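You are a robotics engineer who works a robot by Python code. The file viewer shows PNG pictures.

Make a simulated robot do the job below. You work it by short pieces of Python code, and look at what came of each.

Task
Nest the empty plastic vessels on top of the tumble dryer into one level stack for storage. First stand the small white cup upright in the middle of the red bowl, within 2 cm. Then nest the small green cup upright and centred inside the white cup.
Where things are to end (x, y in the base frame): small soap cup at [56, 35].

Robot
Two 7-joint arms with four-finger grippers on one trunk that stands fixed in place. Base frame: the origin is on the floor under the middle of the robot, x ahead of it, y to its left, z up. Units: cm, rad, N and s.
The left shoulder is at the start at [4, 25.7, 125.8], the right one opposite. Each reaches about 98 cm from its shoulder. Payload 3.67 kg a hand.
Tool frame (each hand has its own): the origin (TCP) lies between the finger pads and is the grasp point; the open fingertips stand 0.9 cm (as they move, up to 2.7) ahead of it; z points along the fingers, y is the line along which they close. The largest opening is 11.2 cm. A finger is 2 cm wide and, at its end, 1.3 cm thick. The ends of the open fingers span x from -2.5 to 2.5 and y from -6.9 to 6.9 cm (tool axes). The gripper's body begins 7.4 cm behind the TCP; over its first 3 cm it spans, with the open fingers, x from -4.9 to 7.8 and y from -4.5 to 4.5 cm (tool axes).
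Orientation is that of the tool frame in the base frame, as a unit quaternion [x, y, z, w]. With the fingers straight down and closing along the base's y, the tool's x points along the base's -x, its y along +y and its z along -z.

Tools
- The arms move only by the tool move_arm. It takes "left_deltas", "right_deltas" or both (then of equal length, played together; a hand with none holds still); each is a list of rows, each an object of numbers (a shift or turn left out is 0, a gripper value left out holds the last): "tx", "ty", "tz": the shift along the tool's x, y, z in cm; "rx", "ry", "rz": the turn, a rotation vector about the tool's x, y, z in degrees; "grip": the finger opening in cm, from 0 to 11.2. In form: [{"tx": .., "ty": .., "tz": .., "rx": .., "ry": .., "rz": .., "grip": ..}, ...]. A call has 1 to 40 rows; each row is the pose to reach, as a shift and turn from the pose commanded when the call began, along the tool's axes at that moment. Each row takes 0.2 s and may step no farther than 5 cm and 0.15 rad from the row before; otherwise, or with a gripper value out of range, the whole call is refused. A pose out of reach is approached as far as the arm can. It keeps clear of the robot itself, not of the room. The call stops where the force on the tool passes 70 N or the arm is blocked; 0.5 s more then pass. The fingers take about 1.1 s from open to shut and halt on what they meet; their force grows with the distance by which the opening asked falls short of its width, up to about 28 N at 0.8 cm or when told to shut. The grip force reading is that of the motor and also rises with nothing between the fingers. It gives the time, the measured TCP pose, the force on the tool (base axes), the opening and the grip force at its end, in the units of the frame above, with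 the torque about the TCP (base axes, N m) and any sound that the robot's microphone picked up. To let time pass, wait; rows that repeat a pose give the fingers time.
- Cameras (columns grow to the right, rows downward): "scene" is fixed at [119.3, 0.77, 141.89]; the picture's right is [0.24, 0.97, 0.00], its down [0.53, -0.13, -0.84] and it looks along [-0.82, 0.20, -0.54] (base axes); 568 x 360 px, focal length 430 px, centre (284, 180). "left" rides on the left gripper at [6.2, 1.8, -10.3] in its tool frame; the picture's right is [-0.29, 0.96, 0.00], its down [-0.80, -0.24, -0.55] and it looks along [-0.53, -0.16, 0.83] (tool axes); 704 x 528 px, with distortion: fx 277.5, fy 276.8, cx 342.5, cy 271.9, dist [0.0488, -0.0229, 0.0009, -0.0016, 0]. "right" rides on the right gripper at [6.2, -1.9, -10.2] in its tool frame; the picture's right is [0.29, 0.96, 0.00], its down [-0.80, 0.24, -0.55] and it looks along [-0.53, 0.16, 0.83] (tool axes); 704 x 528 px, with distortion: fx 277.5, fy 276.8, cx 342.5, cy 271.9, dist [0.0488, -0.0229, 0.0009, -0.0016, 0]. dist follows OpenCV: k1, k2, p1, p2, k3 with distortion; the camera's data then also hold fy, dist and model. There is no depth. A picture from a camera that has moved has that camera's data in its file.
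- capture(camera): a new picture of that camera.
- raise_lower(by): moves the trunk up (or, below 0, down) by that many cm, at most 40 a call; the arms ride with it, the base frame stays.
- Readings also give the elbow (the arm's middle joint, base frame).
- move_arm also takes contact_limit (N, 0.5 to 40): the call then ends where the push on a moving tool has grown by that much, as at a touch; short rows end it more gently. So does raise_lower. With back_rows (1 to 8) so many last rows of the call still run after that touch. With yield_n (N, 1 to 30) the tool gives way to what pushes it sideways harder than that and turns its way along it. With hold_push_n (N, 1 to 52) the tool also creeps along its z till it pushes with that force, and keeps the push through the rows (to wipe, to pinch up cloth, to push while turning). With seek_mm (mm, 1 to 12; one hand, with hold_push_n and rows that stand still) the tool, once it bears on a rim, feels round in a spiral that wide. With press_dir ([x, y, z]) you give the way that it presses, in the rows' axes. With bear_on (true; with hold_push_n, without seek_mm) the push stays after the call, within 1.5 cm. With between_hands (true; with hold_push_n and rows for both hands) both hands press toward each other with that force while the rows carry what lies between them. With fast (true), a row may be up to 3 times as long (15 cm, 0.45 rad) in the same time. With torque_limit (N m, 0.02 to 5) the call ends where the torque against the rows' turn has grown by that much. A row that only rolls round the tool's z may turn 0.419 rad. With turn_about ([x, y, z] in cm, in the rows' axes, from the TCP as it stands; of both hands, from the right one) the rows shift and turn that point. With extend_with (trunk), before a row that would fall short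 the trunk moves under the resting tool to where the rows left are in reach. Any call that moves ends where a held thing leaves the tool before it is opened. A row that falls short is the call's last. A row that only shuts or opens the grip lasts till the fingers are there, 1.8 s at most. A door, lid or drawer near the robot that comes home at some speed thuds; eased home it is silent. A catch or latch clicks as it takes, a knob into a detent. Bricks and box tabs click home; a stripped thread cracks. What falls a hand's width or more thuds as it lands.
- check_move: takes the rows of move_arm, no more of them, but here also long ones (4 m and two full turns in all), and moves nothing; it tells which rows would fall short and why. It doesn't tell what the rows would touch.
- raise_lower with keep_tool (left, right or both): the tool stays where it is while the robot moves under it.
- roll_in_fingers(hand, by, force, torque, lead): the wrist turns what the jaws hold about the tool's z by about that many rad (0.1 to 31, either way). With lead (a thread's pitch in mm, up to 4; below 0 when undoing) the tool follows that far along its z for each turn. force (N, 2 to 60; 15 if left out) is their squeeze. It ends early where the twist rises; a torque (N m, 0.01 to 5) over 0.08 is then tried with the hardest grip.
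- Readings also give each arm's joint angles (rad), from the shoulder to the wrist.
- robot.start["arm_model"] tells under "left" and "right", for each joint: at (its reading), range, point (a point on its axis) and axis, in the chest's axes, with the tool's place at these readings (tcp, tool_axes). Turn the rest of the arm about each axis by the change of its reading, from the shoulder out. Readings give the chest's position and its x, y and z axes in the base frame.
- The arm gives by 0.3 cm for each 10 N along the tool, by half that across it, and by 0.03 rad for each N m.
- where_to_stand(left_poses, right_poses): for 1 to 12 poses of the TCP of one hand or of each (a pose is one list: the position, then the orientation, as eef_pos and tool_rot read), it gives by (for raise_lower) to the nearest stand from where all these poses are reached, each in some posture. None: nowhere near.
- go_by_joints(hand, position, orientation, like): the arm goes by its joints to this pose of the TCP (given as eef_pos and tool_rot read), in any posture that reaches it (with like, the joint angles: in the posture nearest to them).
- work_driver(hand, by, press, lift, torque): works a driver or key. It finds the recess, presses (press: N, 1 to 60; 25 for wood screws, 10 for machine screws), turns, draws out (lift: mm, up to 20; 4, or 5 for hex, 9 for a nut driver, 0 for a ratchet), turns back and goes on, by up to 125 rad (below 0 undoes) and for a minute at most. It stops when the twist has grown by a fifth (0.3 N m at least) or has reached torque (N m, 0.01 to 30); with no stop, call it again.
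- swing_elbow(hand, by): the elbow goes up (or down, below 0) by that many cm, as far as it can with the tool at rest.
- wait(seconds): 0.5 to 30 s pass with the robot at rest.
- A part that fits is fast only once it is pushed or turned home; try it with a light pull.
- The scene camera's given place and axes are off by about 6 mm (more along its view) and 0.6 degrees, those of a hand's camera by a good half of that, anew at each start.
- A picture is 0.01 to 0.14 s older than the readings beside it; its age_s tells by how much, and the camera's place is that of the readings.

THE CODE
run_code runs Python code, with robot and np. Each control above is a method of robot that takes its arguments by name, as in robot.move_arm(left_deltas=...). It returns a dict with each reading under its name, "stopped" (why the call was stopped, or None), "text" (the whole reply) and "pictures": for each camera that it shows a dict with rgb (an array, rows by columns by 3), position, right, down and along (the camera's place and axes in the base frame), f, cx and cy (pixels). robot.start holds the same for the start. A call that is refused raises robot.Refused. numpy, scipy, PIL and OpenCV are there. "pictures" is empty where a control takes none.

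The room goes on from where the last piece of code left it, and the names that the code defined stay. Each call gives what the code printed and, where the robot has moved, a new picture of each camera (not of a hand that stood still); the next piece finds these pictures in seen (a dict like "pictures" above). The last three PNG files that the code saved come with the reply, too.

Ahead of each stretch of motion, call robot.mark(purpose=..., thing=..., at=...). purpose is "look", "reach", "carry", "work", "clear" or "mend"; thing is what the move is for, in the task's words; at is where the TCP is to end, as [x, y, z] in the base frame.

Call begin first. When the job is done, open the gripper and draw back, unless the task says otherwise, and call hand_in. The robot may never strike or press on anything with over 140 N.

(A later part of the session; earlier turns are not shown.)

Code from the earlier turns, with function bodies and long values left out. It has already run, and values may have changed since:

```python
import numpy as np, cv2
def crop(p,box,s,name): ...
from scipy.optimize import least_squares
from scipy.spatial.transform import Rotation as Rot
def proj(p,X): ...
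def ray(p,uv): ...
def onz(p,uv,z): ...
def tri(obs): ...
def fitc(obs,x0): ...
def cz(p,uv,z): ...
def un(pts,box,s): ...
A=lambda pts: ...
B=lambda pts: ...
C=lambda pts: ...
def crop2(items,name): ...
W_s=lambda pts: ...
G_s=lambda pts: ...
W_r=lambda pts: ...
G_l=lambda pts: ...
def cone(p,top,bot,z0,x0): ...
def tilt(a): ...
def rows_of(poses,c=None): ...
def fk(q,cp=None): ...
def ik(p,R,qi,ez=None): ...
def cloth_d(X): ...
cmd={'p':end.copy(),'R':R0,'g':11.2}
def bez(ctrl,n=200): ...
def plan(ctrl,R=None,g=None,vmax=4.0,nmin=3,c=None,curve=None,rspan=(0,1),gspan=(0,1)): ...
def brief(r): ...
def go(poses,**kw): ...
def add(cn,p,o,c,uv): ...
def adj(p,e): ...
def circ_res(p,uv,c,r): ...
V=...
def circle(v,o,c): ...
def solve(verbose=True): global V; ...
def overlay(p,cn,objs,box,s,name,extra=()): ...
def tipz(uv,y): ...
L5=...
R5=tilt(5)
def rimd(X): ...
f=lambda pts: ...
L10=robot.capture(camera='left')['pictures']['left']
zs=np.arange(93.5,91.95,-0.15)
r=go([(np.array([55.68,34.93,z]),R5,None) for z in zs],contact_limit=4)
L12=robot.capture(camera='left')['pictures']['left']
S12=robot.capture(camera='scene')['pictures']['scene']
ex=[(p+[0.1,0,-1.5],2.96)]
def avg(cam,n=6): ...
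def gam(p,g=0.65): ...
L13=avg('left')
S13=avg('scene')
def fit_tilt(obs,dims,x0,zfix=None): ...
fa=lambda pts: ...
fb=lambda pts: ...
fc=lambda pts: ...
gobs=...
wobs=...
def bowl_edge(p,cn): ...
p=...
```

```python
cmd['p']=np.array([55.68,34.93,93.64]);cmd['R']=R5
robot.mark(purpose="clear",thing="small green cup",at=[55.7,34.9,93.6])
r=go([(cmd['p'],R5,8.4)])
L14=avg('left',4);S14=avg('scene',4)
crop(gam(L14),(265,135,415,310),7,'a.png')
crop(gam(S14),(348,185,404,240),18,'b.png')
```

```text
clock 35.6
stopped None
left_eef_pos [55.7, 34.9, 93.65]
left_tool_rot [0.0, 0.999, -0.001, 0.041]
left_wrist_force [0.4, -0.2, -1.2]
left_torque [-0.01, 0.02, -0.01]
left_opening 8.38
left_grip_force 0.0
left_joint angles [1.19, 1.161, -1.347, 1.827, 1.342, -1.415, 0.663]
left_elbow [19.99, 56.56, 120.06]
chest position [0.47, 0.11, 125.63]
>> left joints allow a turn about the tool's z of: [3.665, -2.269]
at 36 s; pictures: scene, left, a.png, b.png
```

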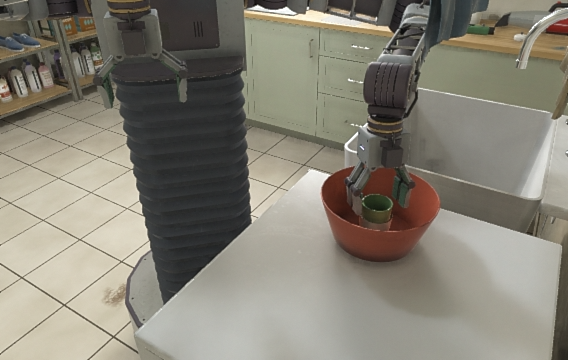

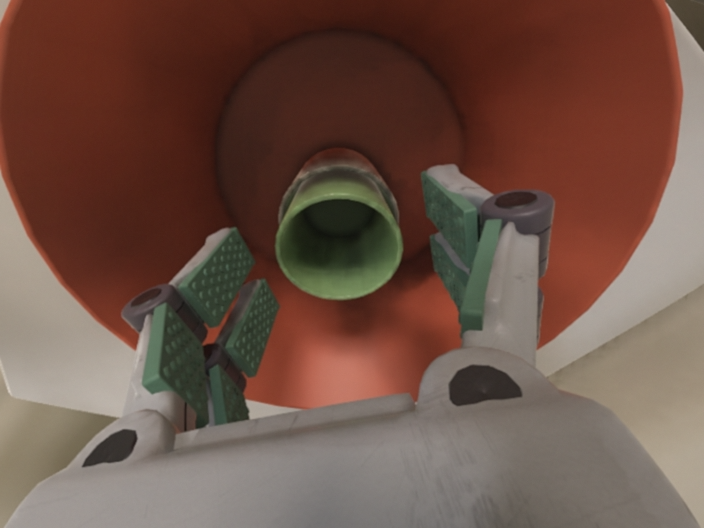

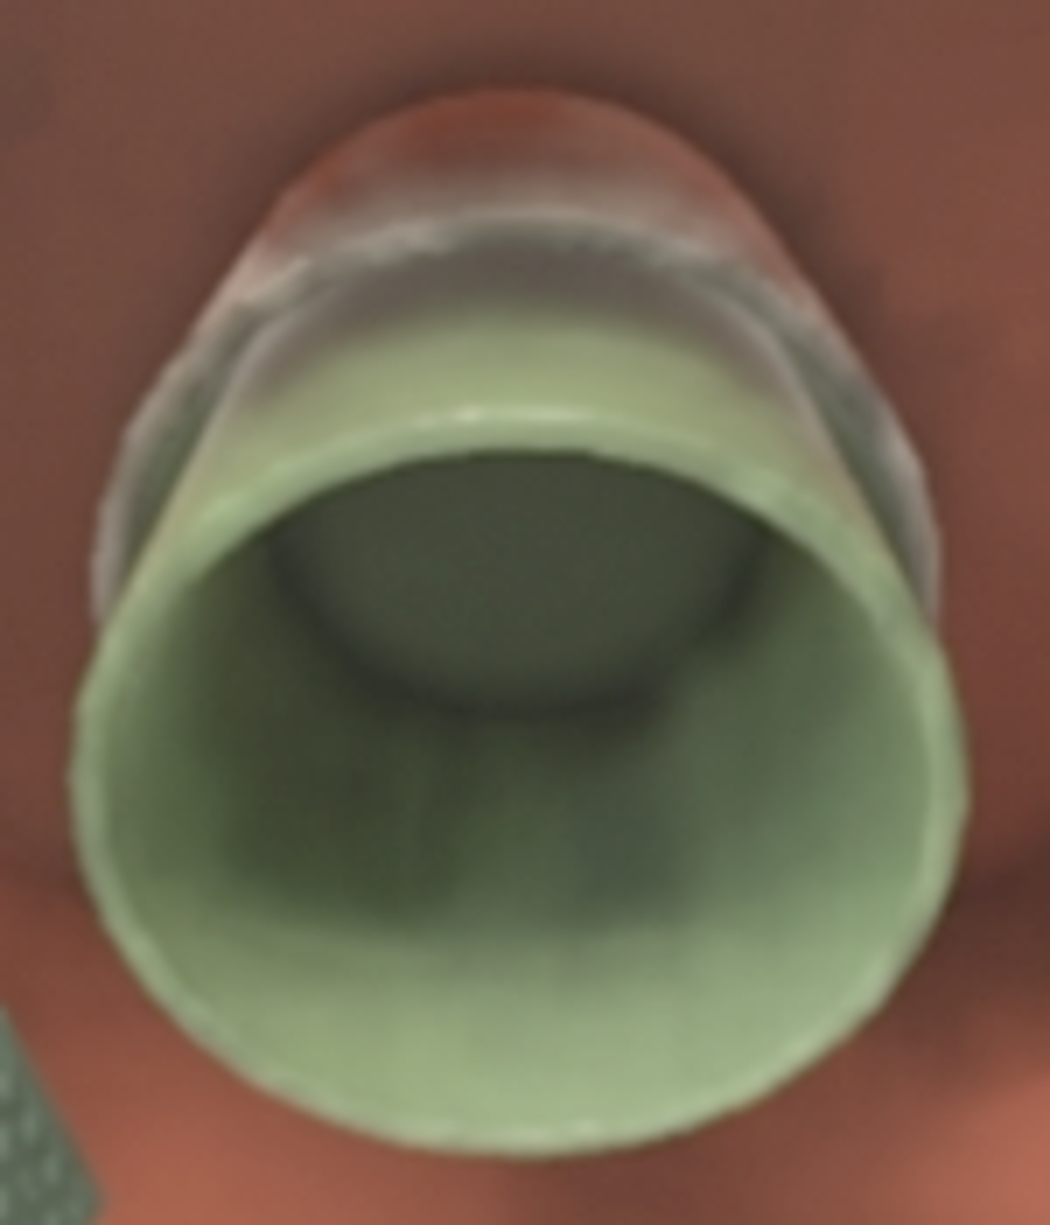

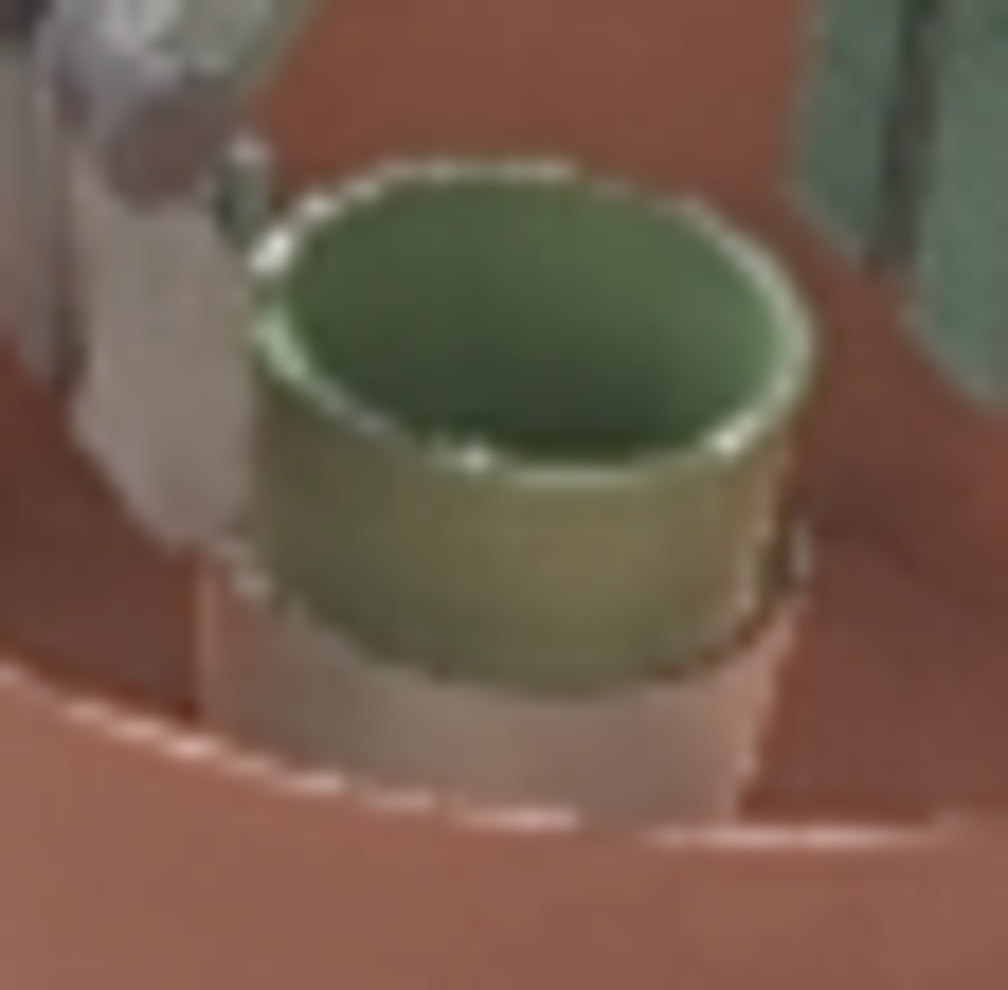

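```python
p0=cmd['p'];e=np.array([46.5,34.5,107.0])
robot.mark(purpose="clear",thing="small green cup",at=e.tolist())
r=go(plan([p0+[-0.4,0,6],p0+[-1,0,10],e],g=11.2,vmax=3.8,gspan=(0.2,1)))
L15=avg('left',3);S15=avg('scene',3)
ex=[(np.array([55.8,34.88,92.25]),2.96),(np.array([55.85,34.86,89.45]),3.29)]
overlay(gam(L15),'left',[('b0','top')],(200,130,490,390),4,'a.png',ex)
overlay(gam(S15),'scene',[('b0','top')],(310,155,450,270),8,'b.png',ex)
print(bowl_edge(L15,'left'))
```

```text
clock 37.4
stopped None
left_eef_pos [46.43, 34.73, 106.64]
left_tool_rot [0.0, 0.999, 0.001, 0.043]
left_wrist_force [-0.7, 0.7, 0.3]
left_torque [0.0, -0.05, 0.01]
left_opening 11.18
left_grip_force 0.1
left_joint angles [1.292, 1.388, -1.185, 2.162, 1.525, -1.628, 0.761]
left_elbow [13.17, 59.54, 124.32]
chest position [0.5, 0.13, 125.57]
>> left joints allow a turn about the tool's z of: [3.665, -2.094]
(array([55.64, 35.07, 11.38]), 100)
at 37 s; pictures: scene, left, a.png, b.png
```

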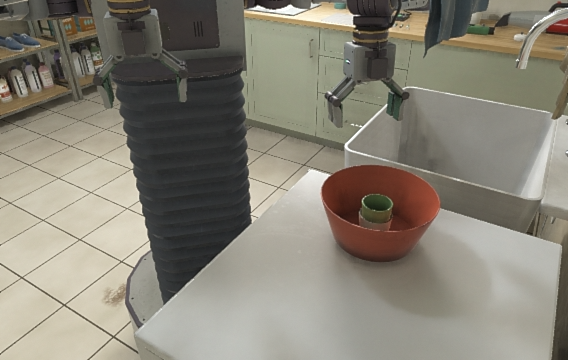

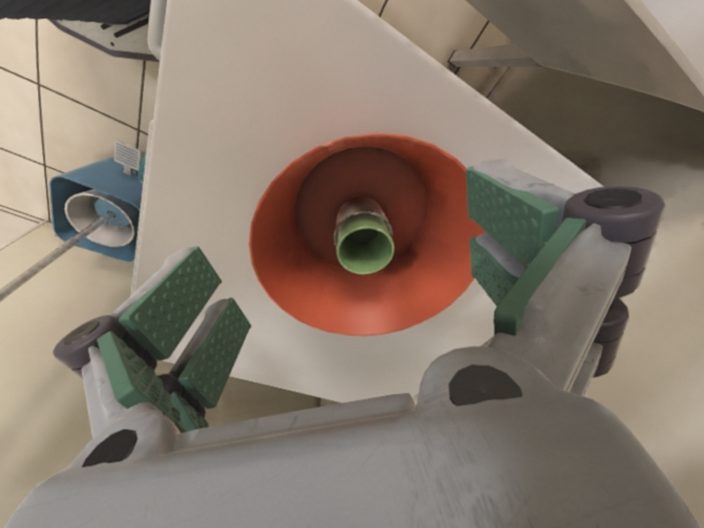

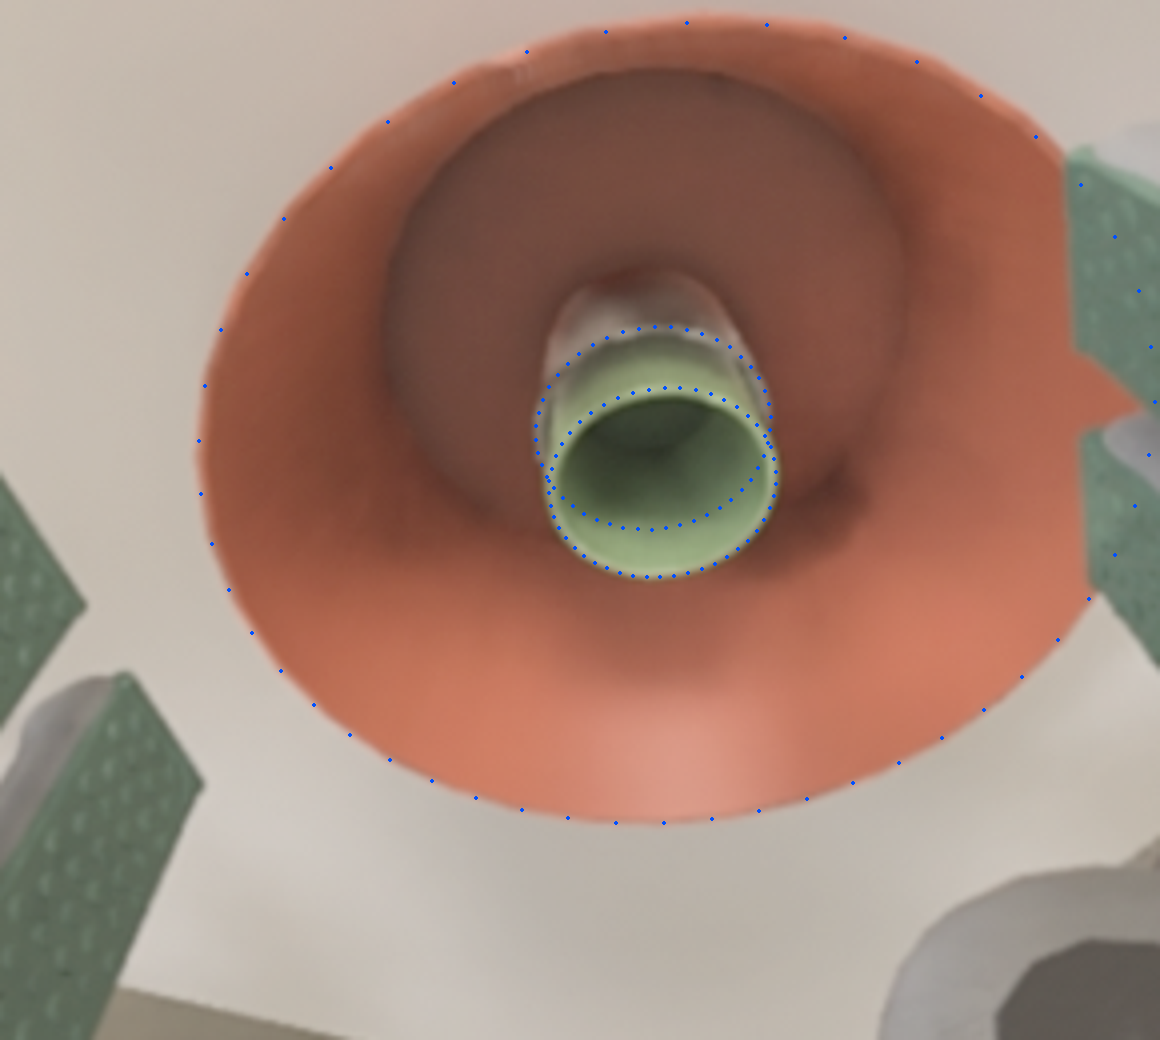

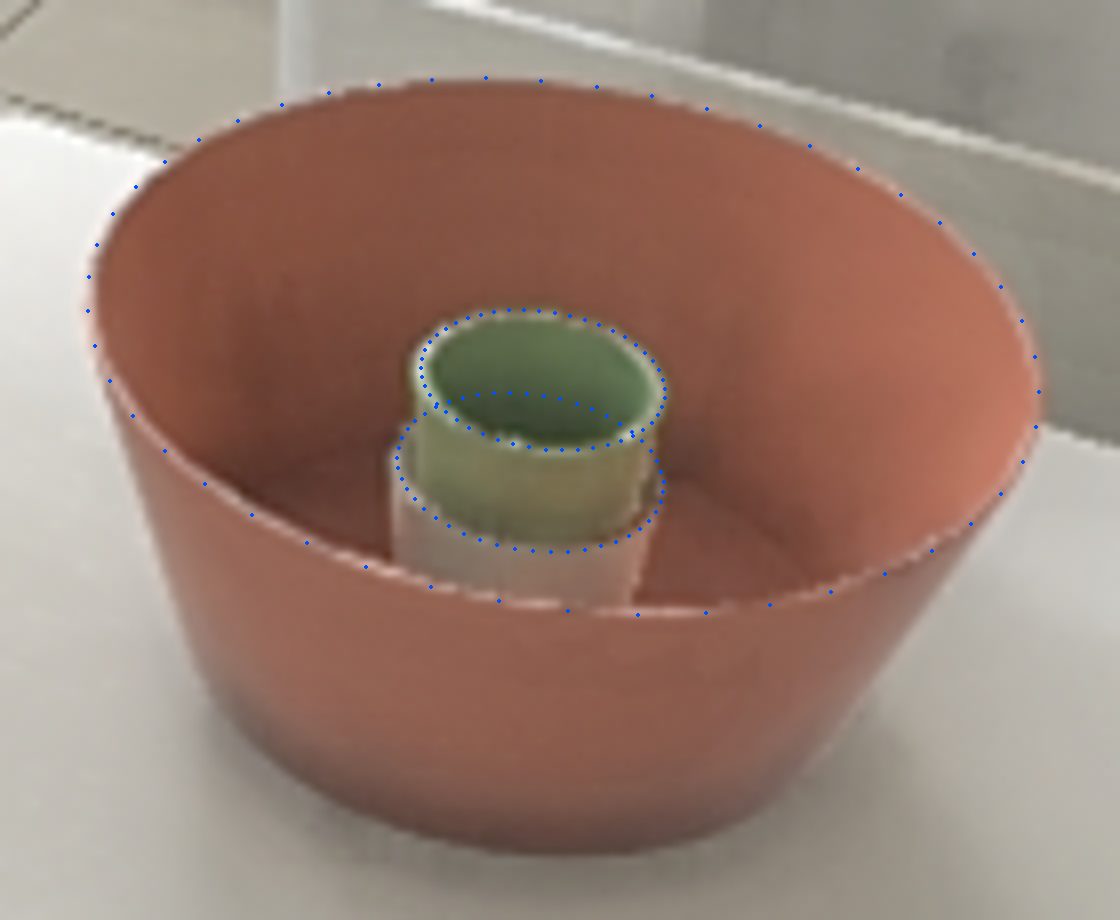

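Request:
hand_in()

```text
Handed in.
```

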